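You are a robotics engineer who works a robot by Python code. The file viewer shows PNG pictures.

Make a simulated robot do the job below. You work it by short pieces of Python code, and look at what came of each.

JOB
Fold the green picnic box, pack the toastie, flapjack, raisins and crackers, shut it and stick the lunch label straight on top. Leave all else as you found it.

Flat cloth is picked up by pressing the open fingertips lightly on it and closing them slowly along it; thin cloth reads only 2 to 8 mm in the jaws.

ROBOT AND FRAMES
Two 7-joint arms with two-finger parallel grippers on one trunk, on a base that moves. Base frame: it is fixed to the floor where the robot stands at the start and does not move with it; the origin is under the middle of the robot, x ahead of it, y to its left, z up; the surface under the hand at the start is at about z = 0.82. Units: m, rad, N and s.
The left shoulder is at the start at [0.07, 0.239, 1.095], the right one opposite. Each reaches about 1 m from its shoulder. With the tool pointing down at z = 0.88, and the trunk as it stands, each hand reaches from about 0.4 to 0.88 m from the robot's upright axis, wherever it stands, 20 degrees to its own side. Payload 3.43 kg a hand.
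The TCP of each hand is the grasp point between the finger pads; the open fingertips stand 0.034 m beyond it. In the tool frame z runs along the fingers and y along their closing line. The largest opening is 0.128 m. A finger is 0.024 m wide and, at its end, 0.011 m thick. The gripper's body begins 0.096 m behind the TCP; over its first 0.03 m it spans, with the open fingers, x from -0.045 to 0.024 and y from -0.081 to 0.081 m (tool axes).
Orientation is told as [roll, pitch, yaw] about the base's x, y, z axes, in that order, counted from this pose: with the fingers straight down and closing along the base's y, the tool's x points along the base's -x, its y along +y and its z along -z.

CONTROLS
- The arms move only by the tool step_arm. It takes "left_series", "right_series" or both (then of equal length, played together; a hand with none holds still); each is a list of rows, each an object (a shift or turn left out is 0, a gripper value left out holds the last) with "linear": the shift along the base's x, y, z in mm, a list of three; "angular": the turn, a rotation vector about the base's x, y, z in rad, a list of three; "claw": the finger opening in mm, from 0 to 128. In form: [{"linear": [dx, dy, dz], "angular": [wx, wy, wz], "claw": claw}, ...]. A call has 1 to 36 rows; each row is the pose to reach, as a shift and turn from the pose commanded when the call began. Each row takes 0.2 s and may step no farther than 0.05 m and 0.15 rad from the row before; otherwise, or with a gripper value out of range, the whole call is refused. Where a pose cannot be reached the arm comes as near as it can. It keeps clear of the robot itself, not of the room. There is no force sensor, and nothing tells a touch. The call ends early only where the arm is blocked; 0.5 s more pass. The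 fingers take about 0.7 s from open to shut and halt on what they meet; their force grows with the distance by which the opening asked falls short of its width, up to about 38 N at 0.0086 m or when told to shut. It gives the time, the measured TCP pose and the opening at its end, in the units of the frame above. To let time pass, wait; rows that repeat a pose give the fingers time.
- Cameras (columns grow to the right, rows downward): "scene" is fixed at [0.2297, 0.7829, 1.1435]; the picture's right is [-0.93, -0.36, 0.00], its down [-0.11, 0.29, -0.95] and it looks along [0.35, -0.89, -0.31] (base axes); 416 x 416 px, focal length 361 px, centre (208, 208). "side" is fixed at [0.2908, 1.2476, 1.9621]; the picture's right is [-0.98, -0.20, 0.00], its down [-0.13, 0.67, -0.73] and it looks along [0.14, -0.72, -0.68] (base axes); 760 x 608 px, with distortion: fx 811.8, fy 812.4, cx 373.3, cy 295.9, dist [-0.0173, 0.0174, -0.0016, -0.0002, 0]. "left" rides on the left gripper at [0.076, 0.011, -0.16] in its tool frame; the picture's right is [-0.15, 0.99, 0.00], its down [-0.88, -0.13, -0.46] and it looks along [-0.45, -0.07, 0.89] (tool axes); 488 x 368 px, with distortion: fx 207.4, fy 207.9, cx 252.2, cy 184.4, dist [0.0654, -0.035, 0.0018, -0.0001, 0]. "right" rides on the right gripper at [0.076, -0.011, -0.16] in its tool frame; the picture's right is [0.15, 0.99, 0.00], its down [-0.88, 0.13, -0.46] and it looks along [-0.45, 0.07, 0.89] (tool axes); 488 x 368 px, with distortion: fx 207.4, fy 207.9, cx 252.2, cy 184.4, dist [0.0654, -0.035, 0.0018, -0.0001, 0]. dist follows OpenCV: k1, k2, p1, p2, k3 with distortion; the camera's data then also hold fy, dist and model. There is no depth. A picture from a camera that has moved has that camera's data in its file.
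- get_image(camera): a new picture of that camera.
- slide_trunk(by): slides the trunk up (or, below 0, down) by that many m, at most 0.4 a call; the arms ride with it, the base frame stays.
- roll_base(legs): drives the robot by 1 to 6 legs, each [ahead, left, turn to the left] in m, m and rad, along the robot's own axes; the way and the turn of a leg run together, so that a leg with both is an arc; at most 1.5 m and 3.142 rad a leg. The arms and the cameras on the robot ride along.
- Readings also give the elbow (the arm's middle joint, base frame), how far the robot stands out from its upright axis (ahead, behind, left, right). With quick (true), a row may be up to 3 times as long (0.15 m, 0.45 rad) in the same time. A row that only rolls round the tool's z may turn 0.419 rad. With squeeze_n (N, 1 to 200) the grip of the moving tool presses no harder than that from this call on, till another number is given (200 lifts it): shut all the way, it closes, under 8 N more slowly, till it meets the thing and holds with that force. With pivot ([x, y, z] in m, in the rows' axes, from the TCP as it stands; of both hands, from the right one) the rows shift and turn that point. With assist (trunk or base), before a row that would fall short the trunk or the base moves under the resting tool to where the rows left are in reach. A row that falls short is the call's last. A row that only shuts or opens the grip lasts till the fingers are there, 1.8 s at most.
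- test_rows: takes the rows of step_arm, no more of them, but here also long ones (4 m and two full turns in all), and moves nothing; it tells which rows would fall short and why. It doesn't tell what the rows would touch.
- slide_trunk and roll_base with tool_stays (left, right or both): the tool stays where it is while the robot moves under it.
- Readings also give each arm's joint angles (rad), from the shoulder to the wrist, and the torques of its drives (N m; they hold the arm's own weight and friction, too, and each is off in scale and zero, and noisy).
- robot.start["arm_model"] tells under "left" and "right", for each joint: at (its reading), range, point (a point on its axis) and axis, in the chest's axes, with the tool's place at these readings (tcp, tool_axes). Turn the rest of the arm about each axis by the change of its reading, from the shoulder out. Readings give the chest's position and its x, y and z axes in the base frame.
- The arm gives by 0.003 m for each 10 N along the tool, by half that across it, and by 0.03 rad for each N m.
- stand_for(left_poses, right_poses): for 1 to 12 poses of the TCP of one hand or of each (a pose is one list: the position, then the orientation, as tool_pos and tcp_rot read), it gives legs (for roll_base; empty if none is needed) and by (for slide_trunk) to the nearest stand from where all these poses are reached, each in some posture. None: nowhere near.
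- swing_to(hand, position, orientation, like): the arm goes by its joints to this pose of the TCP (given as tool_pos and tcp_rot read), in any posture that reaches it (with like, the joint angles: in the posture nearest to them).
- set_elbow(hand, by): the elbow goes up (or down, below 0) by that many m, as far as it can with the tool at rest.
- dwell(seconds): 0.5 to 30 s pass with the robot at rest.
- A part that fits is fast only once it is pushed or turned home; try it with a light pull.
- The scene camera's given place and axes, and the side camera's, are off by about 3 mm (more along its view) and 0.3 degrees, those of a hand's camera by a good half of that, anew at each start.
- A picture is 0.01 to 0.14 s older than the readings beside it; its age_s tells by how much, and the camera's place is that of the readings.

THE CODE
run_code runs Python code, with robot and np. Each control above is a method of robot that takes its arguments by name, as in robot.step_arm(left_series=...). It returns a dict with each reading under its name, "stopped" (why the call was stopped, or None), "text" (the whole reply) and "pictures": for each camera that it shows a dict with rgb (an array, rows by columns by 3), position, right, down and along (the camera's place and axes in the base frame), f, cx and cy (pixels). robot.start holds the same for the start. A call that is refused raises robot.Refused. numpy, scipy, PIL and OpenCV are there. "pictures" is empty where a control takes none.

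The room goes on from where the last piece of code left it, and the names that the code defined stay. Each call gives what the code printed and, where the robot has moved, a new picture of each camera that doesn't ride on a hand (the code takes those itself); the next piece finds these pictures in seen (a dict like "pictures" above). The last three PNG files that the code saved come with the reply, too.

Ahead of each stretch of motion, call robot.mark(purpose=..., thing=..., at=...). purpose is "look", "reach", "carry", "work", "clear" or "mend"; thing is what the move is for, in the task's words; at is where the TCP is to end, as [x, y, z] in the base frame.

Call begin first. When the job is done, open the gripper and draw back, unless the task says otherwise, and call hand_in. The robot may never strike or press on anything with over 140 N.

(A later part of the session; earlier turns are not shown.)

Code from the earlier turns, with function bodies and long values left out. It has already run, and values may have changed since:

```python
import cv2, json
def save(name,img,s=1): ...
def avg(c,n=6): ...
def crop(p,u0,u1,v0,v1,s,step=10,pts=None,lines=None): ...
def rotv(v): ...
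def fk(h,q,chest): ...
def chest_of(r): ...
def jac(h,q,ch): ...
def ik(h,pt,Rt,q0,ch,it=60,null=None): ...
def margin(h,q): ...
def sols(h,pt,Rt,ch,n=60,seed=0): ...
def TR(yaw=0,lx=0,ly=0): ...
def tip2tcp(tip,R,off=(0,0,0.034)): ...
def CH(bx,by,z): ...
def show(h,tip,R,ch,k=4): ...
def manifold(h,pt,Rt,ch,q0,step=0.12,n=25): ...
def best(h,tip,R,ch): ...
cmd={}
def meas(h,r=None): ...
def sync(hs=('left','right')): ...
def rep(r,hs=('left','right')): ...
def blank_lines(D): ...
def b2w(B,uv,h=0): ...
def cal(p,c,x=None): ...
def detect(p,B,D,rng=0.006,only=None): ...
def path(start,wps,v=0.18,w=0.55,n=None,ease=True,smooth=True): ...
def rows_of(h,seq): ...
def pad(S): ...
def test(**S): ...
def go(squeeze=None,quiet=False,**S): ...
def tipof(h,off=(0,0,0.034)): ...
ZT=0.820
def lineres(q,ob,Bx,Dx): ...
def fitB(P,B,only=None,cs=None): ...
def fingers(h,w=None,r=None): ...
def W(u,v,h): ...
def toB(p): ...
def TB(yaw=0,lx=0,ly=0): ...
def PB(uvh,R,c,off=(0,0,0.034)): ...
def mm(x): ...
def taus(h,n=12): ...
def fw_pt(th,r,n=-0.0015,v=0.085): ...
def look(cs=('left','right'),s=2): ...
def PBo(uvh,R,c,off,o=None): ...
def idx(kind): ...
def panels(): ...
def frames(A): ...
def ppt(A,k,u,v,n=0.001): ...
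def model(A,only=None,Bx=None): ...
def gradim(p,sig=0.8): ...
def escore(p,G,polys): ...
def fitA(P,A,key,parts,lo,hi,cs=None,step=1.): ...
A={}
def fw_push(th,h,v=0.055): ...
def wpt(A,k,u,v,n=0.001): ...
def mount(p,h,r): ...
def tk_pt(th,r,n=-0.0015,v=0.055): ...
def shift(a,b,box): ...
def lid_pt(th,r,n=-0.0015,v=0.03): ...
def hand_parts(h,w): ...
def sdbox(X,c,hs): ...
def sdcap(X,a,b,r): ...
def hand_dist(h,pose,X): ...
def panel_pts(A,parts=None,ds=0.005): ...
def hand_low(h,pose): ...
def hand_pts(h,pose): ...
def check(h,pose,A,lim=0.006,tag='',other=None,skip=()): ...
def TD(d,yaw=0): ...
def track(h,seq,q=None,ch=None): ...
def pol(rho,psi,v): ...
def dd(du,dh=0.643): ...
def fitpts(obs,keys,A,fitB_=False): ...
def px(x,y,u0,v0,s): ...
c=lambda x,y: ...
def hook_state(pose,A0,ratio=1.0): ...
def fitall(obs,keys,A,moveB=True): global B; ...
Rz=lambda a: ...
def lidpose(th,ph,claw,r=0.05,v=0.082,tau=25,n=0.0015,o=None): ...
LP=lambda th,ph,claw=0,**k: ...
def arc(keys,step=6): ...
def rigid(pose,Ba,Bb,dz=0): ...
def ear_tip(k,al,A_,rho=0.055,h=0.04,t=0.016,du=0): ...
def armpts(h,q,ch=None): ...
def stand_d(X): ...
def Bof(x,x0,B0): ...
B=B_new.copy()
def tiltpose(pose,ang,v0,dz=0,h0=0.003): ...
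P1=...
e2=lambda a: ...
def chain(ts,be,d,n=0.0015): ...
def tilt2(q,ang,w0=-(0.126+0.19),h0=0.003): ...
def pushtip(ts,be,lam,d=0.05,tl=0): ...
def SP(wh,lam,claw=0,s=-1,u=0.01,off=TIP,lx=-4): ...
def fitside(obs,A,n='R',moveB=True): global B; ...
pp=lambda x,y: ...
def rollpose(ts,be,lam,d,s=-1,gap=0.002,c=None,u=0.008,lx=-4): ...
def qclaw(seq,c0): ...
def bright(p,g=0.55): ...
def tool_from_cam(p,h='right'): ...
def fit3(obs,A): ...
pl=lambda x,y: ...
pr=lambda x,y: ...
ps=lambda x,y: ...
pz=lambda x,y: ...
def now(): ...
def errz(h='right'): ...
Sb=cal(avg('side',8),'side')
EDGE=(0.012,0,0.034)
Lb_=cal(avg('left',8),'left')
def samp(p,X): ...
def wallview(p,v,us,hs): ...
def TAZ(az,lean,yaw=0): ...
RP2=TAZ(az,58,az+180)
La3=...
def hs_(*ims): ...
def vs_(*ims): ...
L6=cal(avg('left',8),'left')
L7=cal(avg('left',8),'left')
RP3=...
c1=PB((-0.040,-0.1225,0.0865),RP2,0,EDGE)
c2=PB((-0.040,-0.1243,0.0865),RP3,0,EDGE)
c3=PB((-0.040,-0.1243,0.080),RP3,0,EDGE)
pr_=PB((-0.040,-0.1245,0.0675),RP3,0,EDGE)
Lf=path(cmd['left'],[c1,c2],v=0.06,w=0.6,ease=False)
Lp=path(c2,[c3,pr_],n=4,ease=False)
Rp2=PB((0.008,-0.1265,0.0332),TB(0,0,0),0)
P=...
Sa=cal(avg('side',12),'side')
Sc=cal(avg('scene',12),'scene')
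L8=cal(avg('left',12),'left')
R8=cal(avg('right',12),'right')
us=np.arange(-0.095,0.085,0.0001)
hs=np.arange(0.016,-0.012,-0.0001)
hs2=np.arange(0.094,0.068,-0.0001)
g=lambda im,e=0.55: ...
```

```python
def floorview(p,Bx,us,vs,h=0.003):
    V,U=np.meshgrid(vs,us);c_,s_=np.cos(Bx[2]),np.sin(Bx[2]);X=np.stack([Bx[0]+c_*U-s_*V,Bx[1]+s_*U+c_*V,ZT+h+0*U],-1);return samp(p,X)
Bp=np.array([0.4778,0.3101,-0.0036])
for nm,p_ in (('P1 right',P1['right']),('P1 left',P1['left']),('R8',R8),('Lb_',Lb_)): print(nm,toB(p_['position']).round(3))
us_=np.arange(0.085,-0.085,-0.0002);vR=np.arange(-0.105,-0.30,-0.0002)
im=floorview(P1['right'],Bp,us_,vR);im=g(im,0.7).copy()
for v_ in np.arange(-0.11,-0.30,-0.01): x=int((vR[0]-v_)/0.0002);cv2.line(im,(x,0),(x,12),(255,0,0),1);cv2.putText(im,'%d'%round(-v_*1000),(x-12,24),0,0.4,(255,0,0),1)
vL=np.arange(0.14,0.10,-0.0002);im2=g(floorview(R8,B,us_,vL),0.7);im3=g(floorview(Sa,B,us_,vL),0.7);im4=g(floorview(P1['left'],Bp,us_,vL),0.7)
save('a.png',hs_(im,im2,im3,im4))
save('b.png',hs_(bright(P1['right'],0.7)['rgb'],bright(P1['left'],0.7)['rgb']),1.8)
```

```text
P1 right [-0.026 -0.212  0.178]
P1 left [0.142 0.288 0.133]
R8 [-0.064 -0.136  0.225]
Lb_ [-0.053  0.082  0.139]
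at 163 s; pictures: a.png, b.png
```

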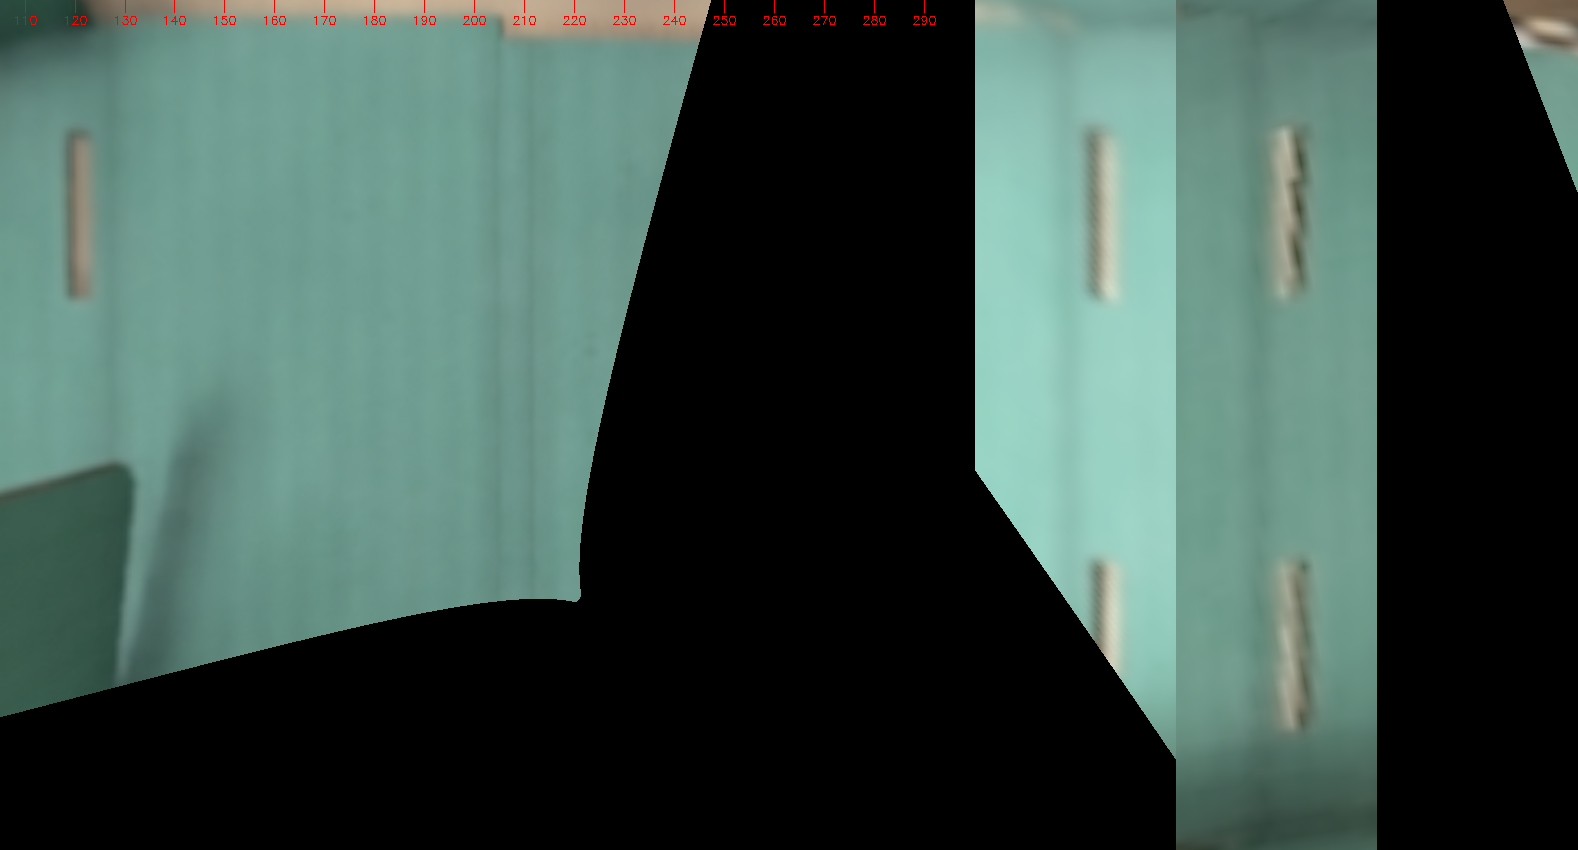

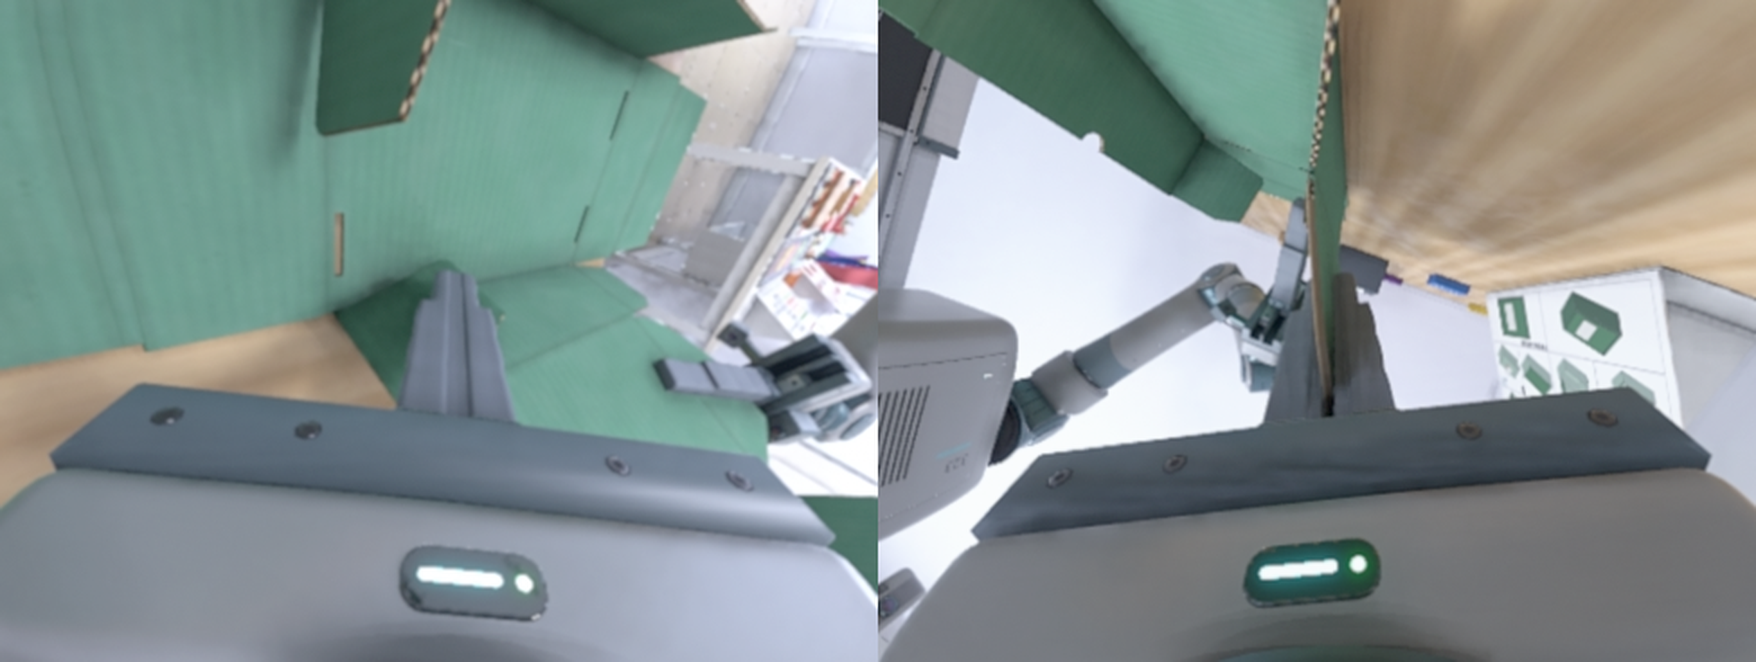

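```python
up_=PB((-0.040,-0.1243,0.0875),RP2,0,EDGE)
Ro=[Rp2[0],Rp2[1],9.2]
robot.mark(purpose='mend',thing='tabs of the right inner wall',at=up_[0].tolist())
Lf=path(cmd['left'],[PB((-0.040,-0.1243,0.086),RP3,0,EDGE),up_],v=0.06,w=0.6,ease=False)
go(left=Lf,right=[Rp2,Rp2]+[Ro]*(len(Lf)-2),squeeze=200)
L9=cal(avg('left',10),'left');S9=cal(avg('side',10),'side');R9=cal(avg('right',4),'right')
print(toB(tipof('left',EDGE)).round(4),toB(tipof('right')).round(4))
save('a.png',hs_(crop(bright(L7),275,330,70,110,11,10),crop(bright(L9),275,330,70,110,11,10),crop(bright(R9),230,300,20,200,3,10)))
save('b.png',np.vstack([g(wallview(Sa,-0.122,us,hs)),g(wallview(S9,-0.122,us,hs)),g(wallview(L7,-0.123,us,hs)),g(wallview(L9,-0.122,us,hs))]))
```

```text
left [0.4207, 0.2083, 0.9379] open 0.0 err mm [-1.2  2.5  2.2] rot [-0.002 -0.002  0.006] 
    q [-0.05  0.62 -0.68  2.43  0.38 -0.92  0.09] elbow [0.096 0.623 0.974] tau [ 5.49  7.75  1.44  5.27 -0.33  0.   -0.1 ]
right [0.4838, 0.1875, 0.8873] open 8.7 err mm [-0.1  1.1  0.1] rot [-0.004  0.001  0.004] 
    q [ 0.91  0.2  -1.36  1.83  0.95 -1.77  1.48] elbow [ 0.426 -0.146  1.076] tau [29.1  -2.41  7.82  4.86 -0.17  0.04  0.44]
  t 164.3 base [0.019, 0.1555, 0.004] chest [0.022, 0.1535, 1.334]
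[-0.041 -0.122  0.09 ] [ 0.008 -0.126  0.033]
at 164 s; pictures: scene, side, a.png, b.png
```

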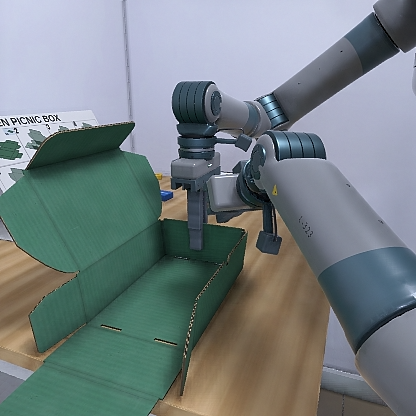

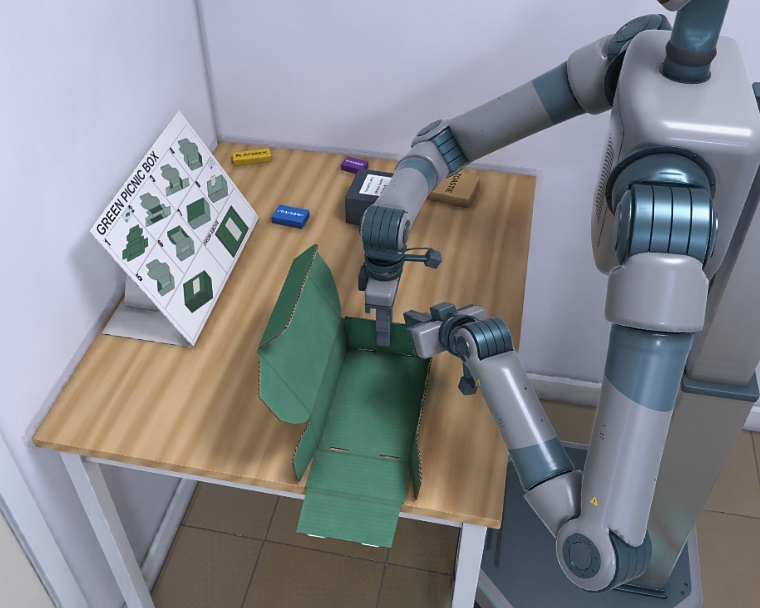

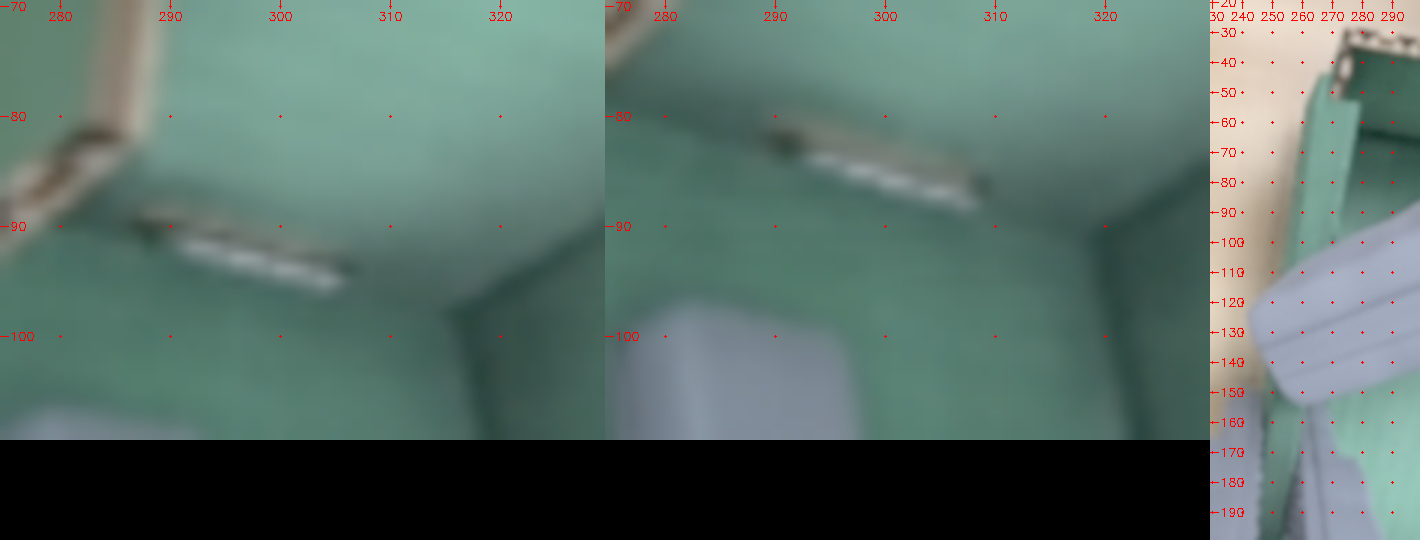

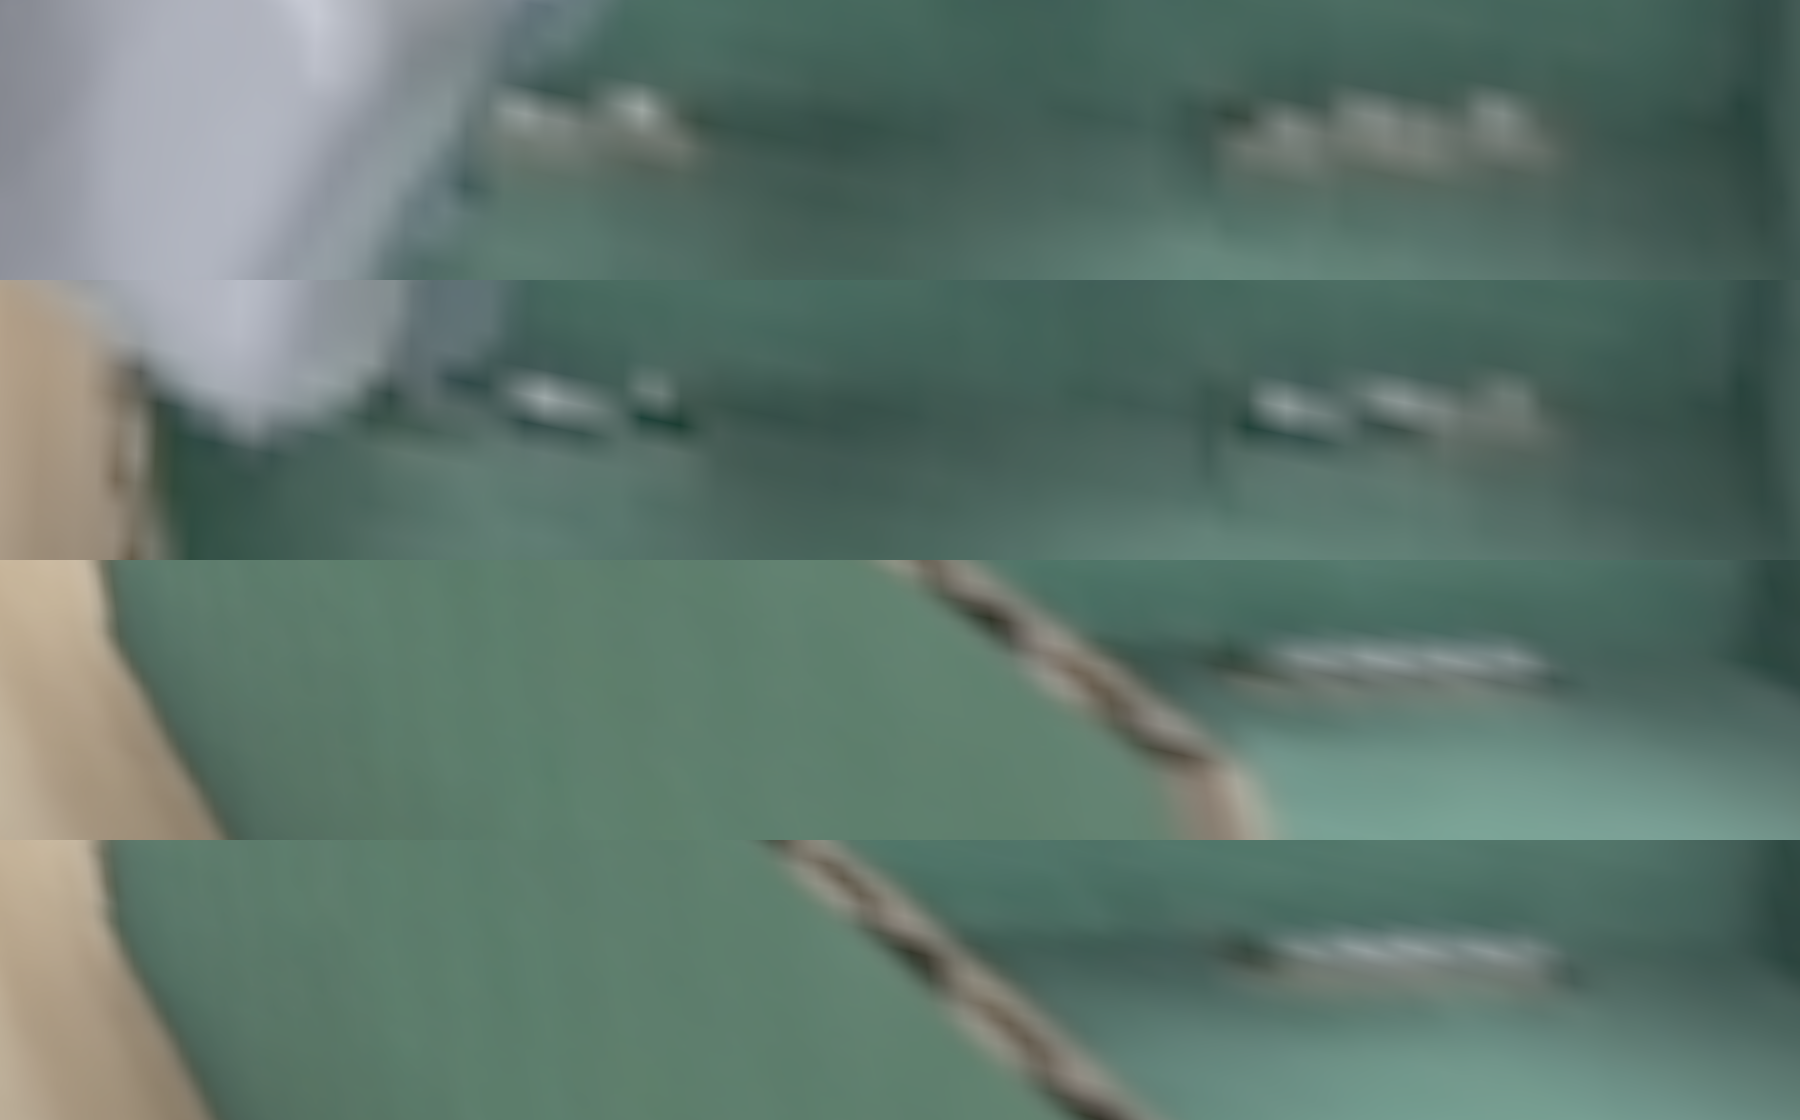

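```python
Ro=[Rp2[0],Rp2[1],13.]
go(right=[Ro])
L10=cal(avg('left',10),'left');S10=cal(avg('side',10),'side');R10=cal(avg('right',4),'right')
save('a.png',hs_(crop(bright(L9),265,330,70,130,9,10),crop(bright(L10),265,330,70,130,9,10),crop(bright(R9),230,300,20,200,3,10),crop(bright(R10),230,300,20,200,3,10)))
save('b.png',np.vstack([g(wallview(S9,-0.122,us,hs)),g(wallview(S10,-0.122,us,hs)),g(wallview(L9,-0.122,us,hs)),g(wallview(L10,-0.122,us,hs))]))
```

```text
left [0.4207, 0.2083, 0.938] open 0.0 err mm [-1.2  2.5  2.3] rot [-0.002 -0.     0.003] 
    q [-0.05  0.62 -0.68  2.43  0.38 -0.92  0.09] elbow [0.099 0.624 0.975] tau [ 5.23  7.34  2.6   4.89 -0.09  0.11 -0.03]
right [0.4842, 0.1872, 0.8875] open 13.2 err mm [0.3 0.8 0.3] rot [-0.004  0.003  0.004] 
    q [ 0.91  0.2  -1.36  1.83  0.95 -1.77  1.48] elbow [ 0.426 -0.146  1.076] tau [28.69 -0.56  9.42  5.29  0.01 -0.04  0.19]
  t 164.8 base [0.019, 0.1555, 0.004] chest [0.022, 0.1535, 1.334]
at 165 s; pictures: scene, side, a.png, b.png
```

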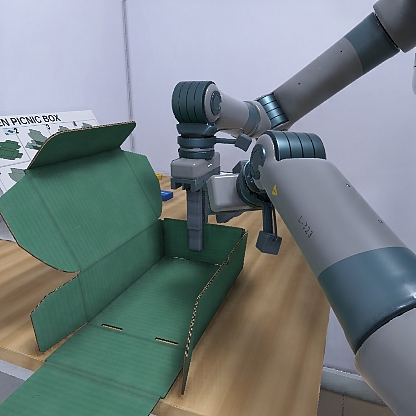

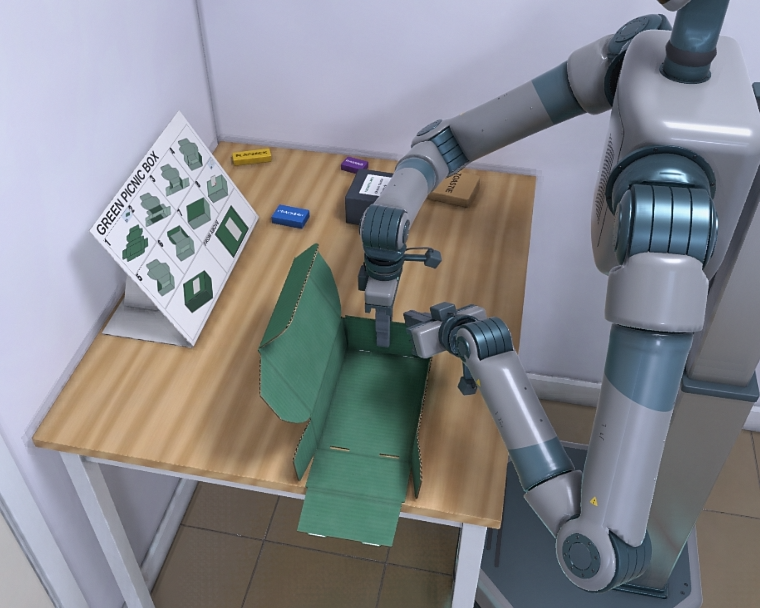

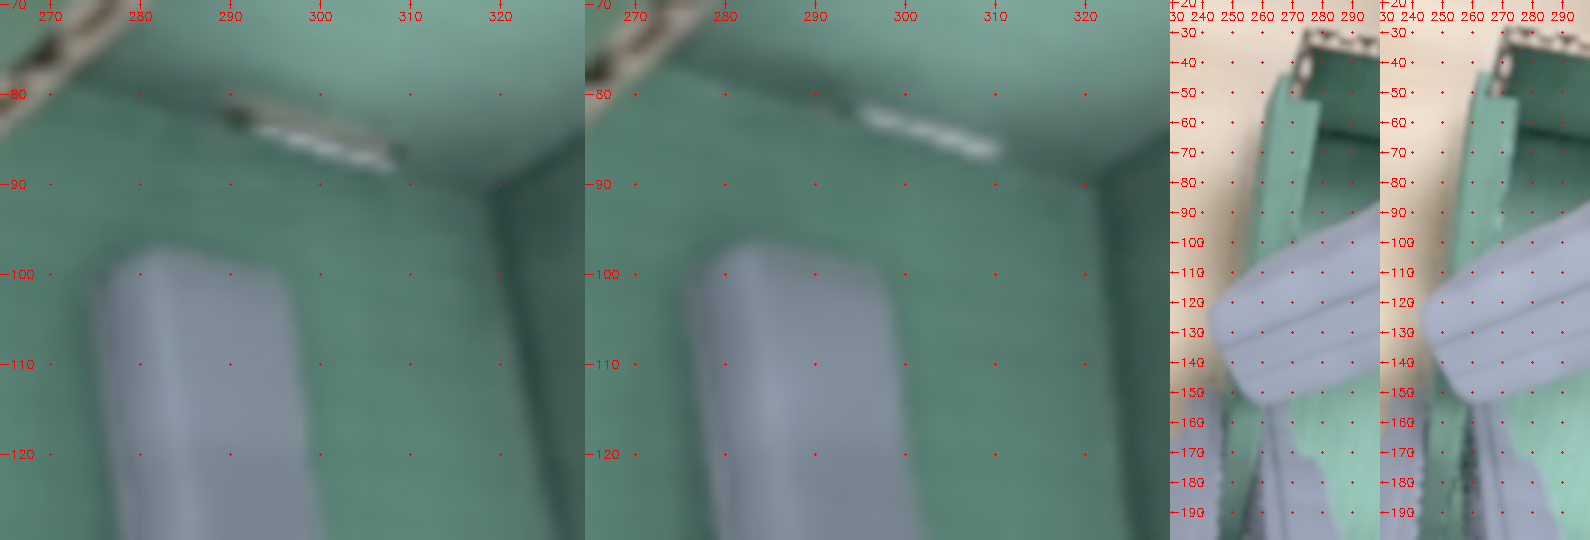

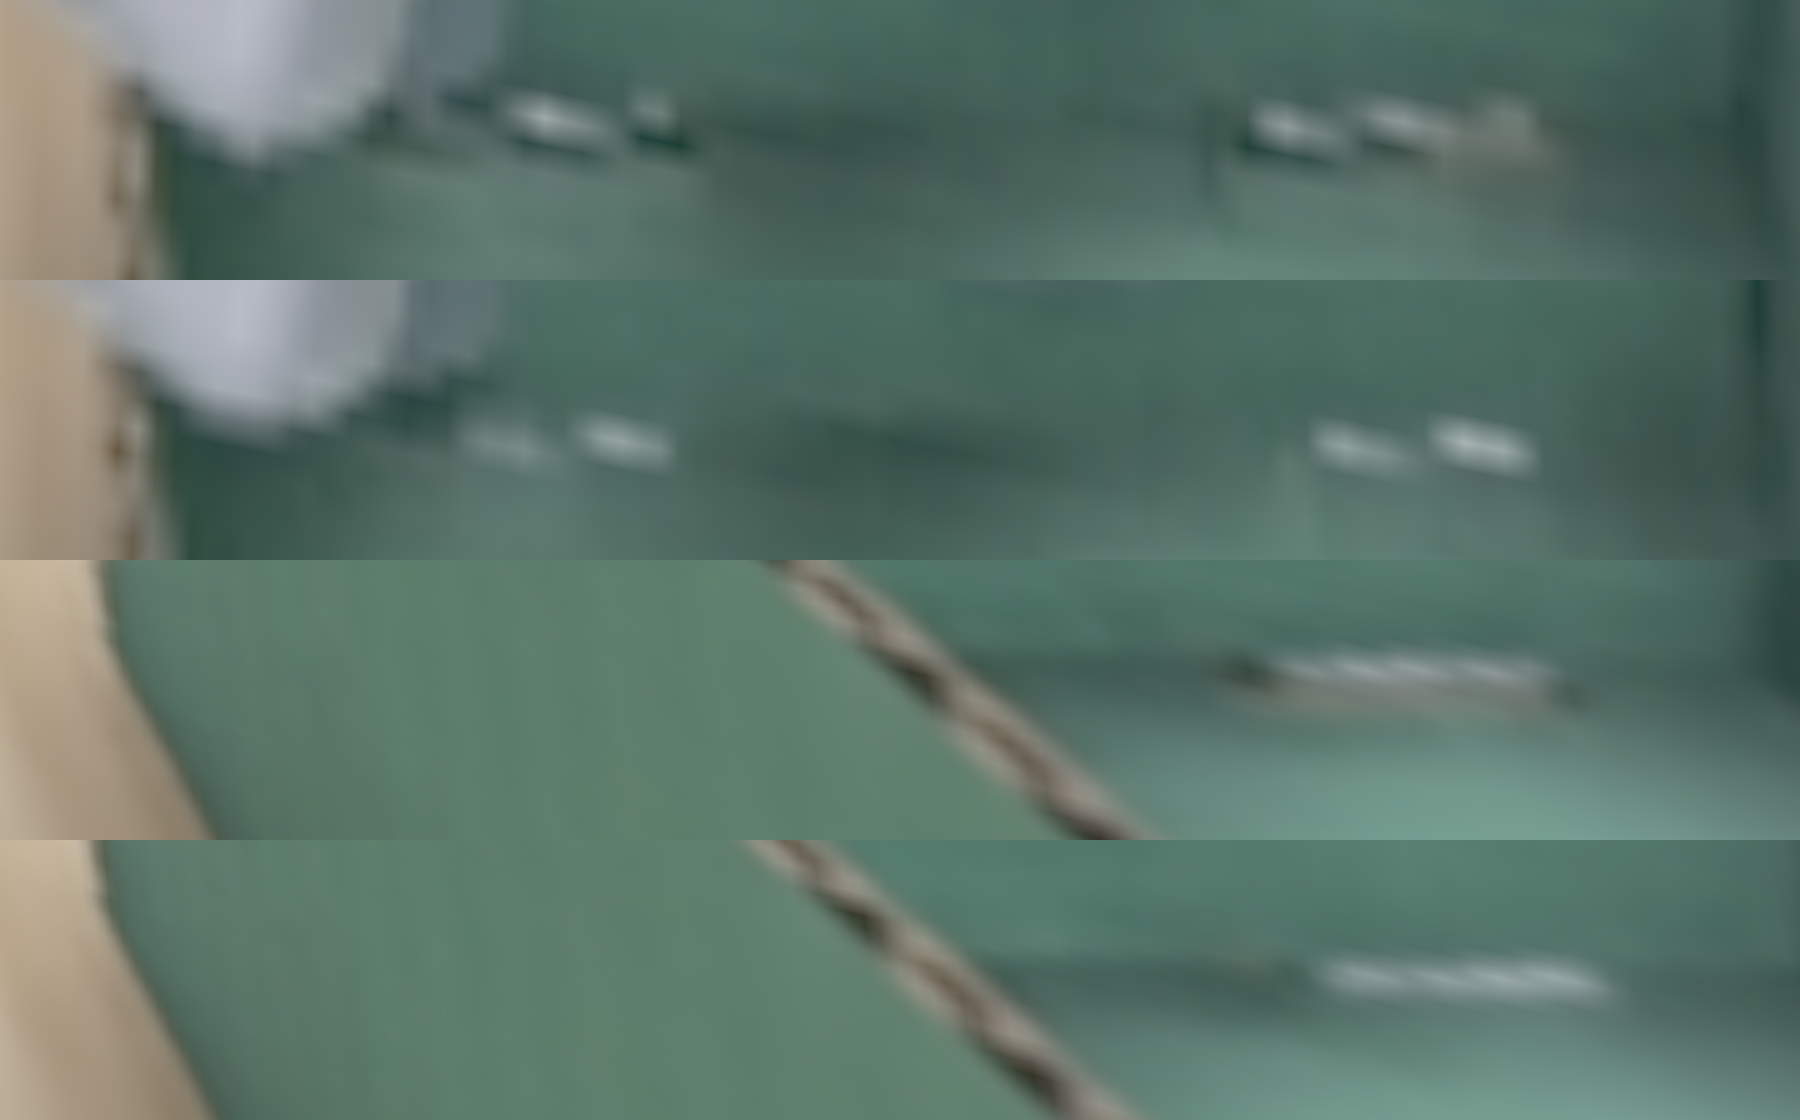

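```python
Ro=[Rp2[0],Rp2[1],9.8]
go(right=[Ro])
L11=cal(avg('left',10),'left');S11=cal(avg('side',10),'side');R11=cal(avg('right',4),'right')
save('a.png',hs_(crop(bright(L9),275,325,72,102,12,10),crop(bright(L11),275,325,72,102,12,10),crop(bright(L10),275,325,72,102,12,10)))
ims=[wallview(p_,-0.122,us,hs) for p_ in (L9,L11,L10)]
save('b.png',np.vstack([g(i_[:,1000:]) for i_ in ims]))
for i_ in ims: print(' '.join('%d'%x for x in i_[:,(us>0.040)&(us<0.056)].mean(1)[::5][12:42,2]))
```

```text
left [0.4206, 0.2082, 0.938] open 0.0 err mm [-1.3  2.4  2.3] rot [-0.002 -0.001  0.004] 
    q [-0.05  0.62 -0.68  2.43  0.38 -0.92  0.09] elbow [0.099 0.624 0.975] tau [ 4.23  6.97  1.5   4.2  -0.17  0.17 -0.03]
right [0.4842, 0.1872, 0.8873] open 10.9 err mm [0.3 0.8 0.1] rot [-0.003  0.003 -0.003] 
    q [ 0.91  0.2  -1.36  1.83  0.95 -1.77  1.48] elbow [ 0.426 -0.146  1.076] tau [26.36 -2.04  8.05  4.1  -0.08  0.21  0.34]
  t 165.4 base [0.019, 0.1555, 0.004] chest [0.0217, 0.1532, 1.3341]
47 46 46 45 46 49 56 65 76 87 92 89 79 71 66 63 62 62 62 62 61 61 62 63 65 67 69 71 74 76
51 51 50 50 49 49 50 52 57 65 76 88 98 100 94 86 77 69 63 60 60 60 61 62 62 64 65 67 69 72
54 54 53 53 52 52 52 51 51 51 53 59 67 77 90 99 99 93 84 75 66 61 58 58 58 59 61 62 63 65
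at 165 s; pictures: scene, side, a.png, b.png
```

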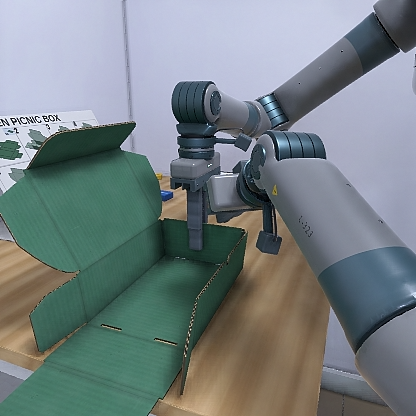

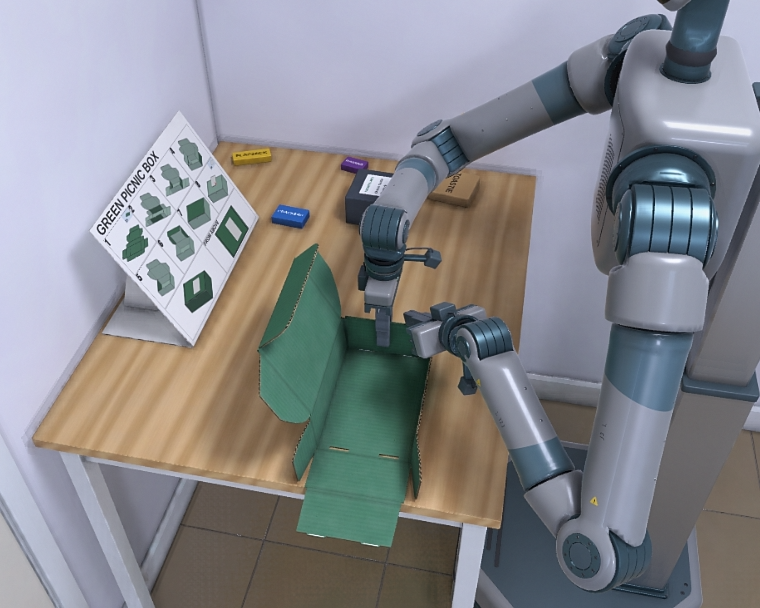

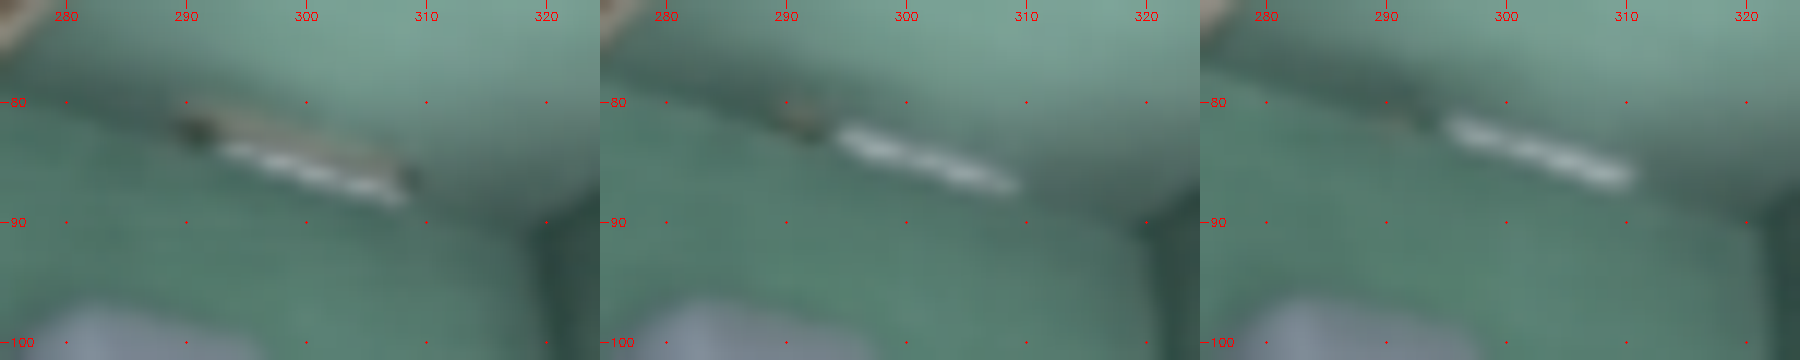

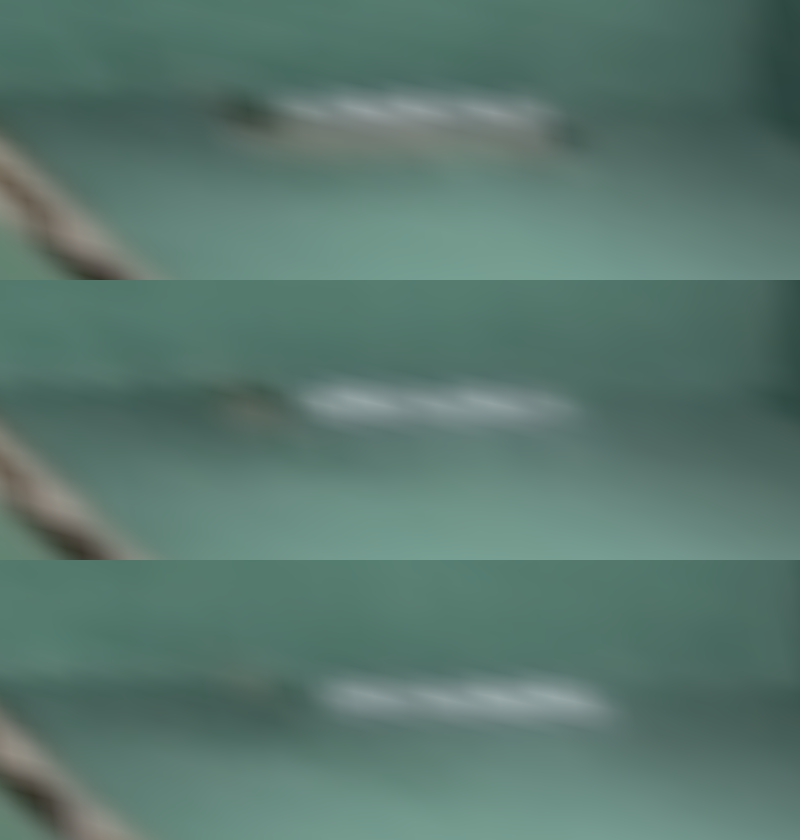

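```python
pr_=PB((-0.040,-0.1262,0.0725),RP2,0,EDGE)
robot.mark(purpose='work',thing='top of the right inner wall',at=pr_[0].tolist())
go(left=path(cmd['left'],[PB((-0.040,-0.1262,0.082),RP2,0,EDGE),pr_],n=5,ease=False))
L12=cal(avg('left',10),'left');S12=cal(avg('side',10),'side');R12=cal(avg('right',4),'right')
print(toB(tipof('left',EDGE)).round(4),toB(tipof('right')).round(4))
save('a.png',hs_(crop(bright(L11),265,335,70,160,8,10),crop(bright(L12),265,335,75,165,8,10),crop(bright(R12),230,300,20,200,4,10)))
ims=[wallview(p_,-0.122,us,hs) for p_ in (L11,L12)]
save('b.png',np.vstack([g(i_) for i_ in ims]+[g(wallview(p_,-0.1265,us,hs2)) for p_ in (L11,L12)]))
for i_ in ims: print(' '.join('%d'%x for x in i_[:,(us>0.040)&(us<0.056)].mean(1)[::5][12:42,2]))
```

```text
left [0.42, 0.202, 0.931] open 0.0 err mm [-1.9 -1.9 10.3] rot [-0.018 -0.014  0.002] 
    q [-0.07  0.62 -0.69  2.4   0.37 -0.86  0.08] elbow [0.093 0.622 0.973] tau [-3.03 13.1   1.08 -2.03 -0.09 -2.83 -0.05]
right [0.4839, 0.1872, 0.887] open 10.4 err mm [ 0.   0.8 -0.2] rot [-0.005  0.003 -0.003] 
    q [ 0.91  0.2  -1.36  1.82  0.95 -1.77  1.48] elbow [ 0.426 -0.144  1.079] tau [27.47 -3.37  7.55  4.36  0.19  0.16  0.29]
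  t 166.8 base [0.019, 0.1555, 0.004] chest [0.0227, 0.1529, 1.3349]
[-0.042 -0.129  0.083] [ 0.008 -0.126  0.033]
51 51 50 50 49 49 50 52 57 65 76 88 98 100 94 86 77 69 63 60 60 60 61 62 62 64 65 67 69 72
49 48 48 48 48 48 49 52 57 66 77 89 96 96 89 79 71 64 59 57 57 58 59 60 61 63 64 66 68 70
at 167 s; pictures: scene, side, a.png, b.png
```

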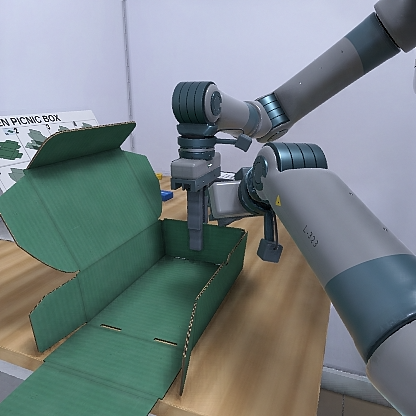

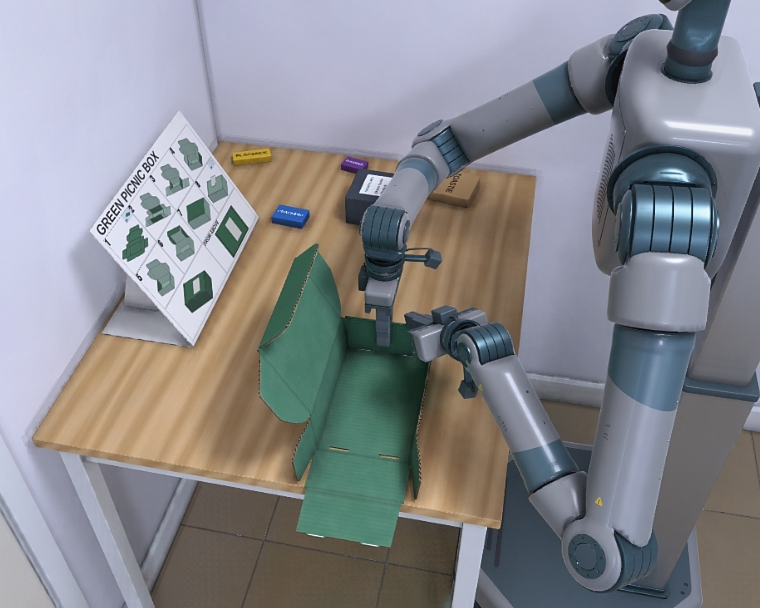

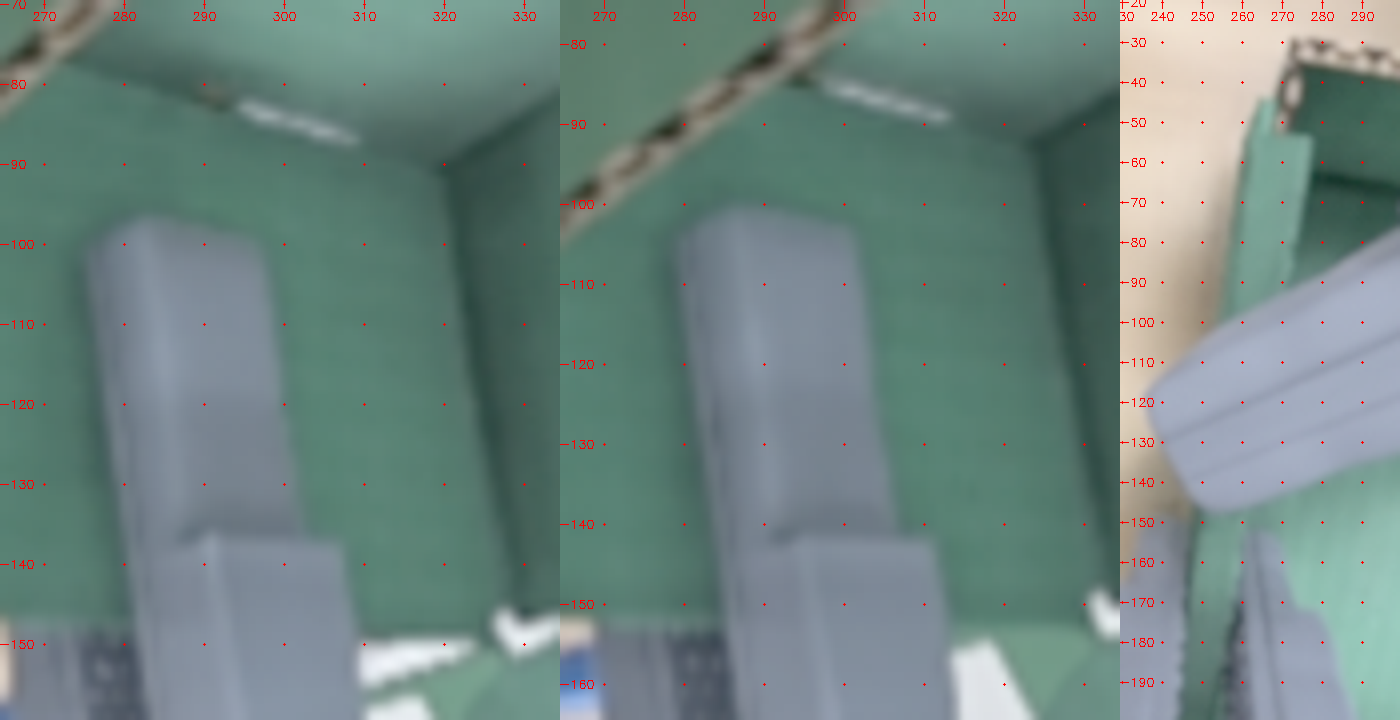

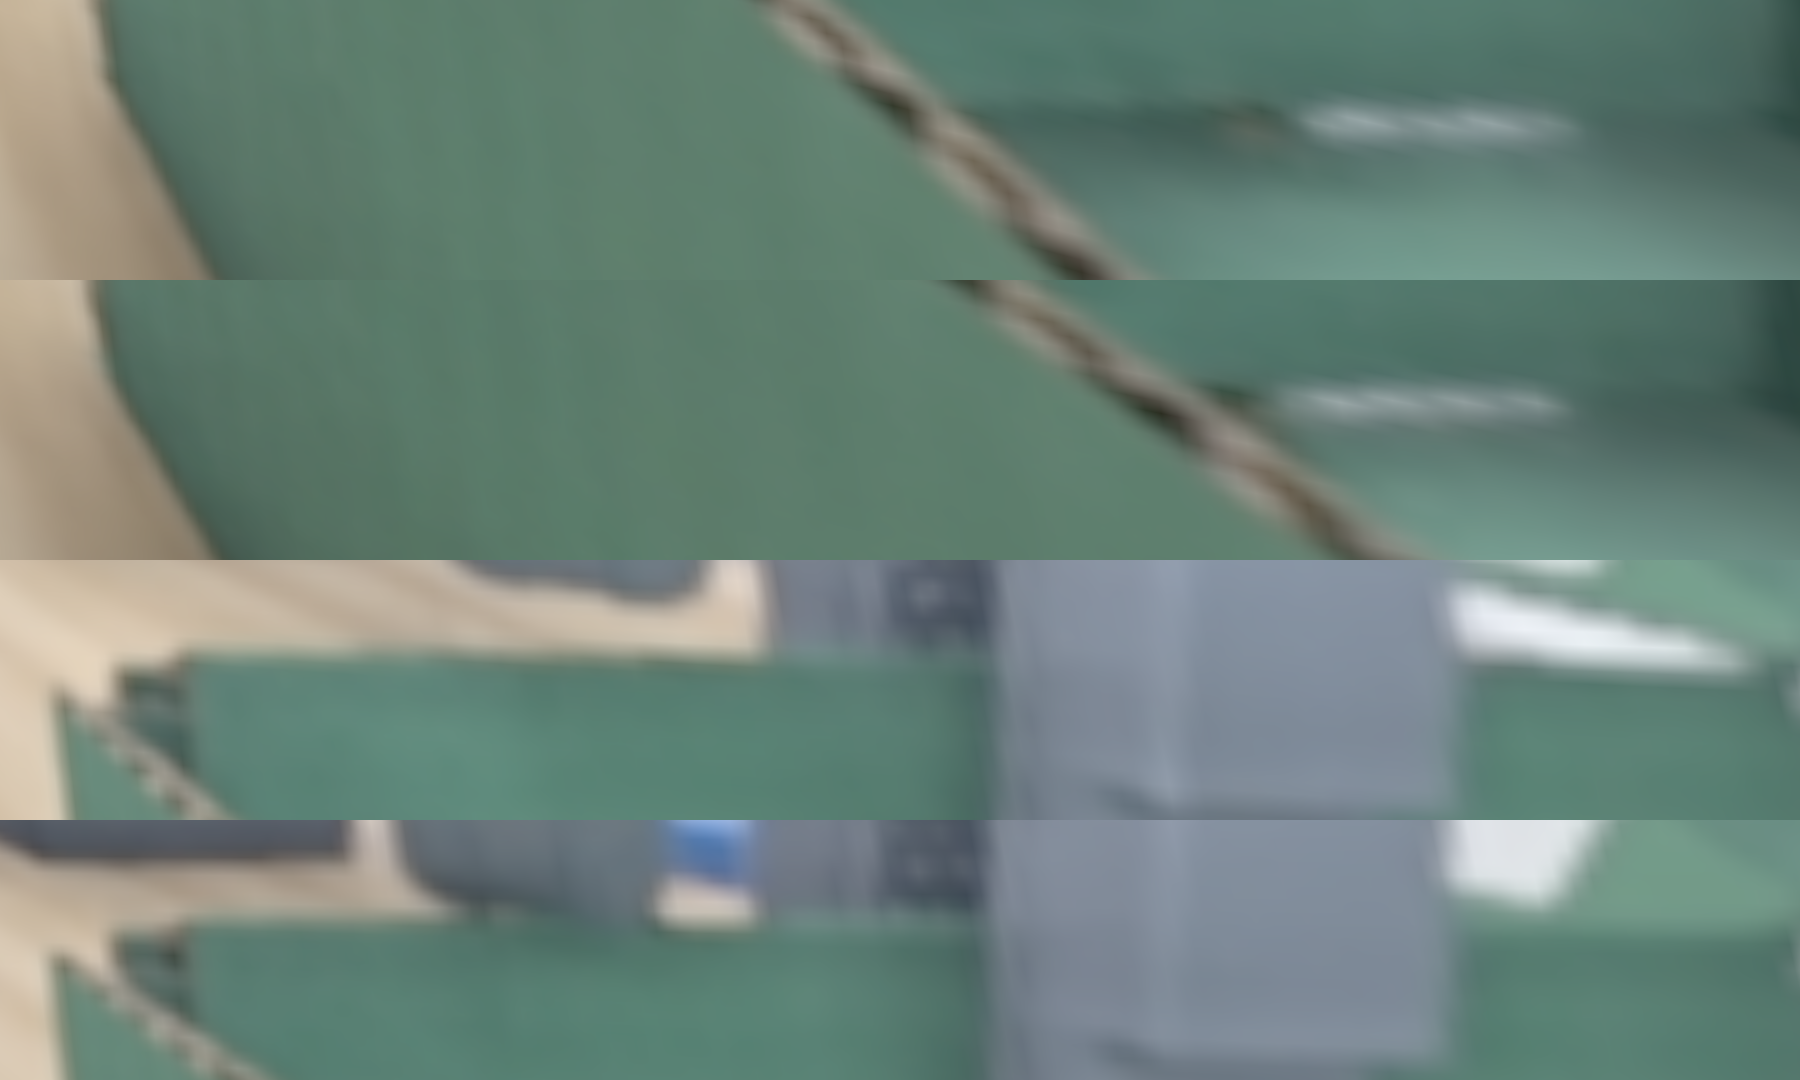

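```python
z0=meas('left')[0][2];Ls=[L12]
for c_ in (6.8,5.6,4.4,3.2):
    r=go(right=[[Rp2[0],Rp2[1],c_]],quiet=True);Ls.append(cal(avg('left',6),'left'))
    dz=(meas('left')[0][2]-z0)*1000;print(c_,'open %.1f'%(r['right_opening']*1000),'left dz %.1f'%dz,r['left_joint torques'],r['clock'])
    if dz<-1.2 or r['right_opening']<0.0099: break
save('a.png',vs_(*[crop(bright(p_),280,330,78,98,10,0) for p_ in Ls]))
ims=[wallview(p_,-0.122,us,hs) for p_ in Ls]
for i_ in ims: print(' '.join('%d'%x for x in i_[:,(us>0.040)&(us<0.056)].mean(1)[::5][12:42,0]))
```

```text
6.8 open 8.8 left dz -0.2 [-2.4, 12.76, -0.08, -0.87, -0.26, -2.94, -0.05] 167.6
29 29 29 29 29 30 30 33 39 48 59 71 79 79 73 64 56 49 44 42 41 41 41 41 42 43 44 46 47 49
25 25 25 25 26 28 34 43 54 66 74 75 68 61 56 52 50 49 47 45 44 42 42 42 43 44 46 47 49 51
at 168 s; pictures: scene, side, a.png
```

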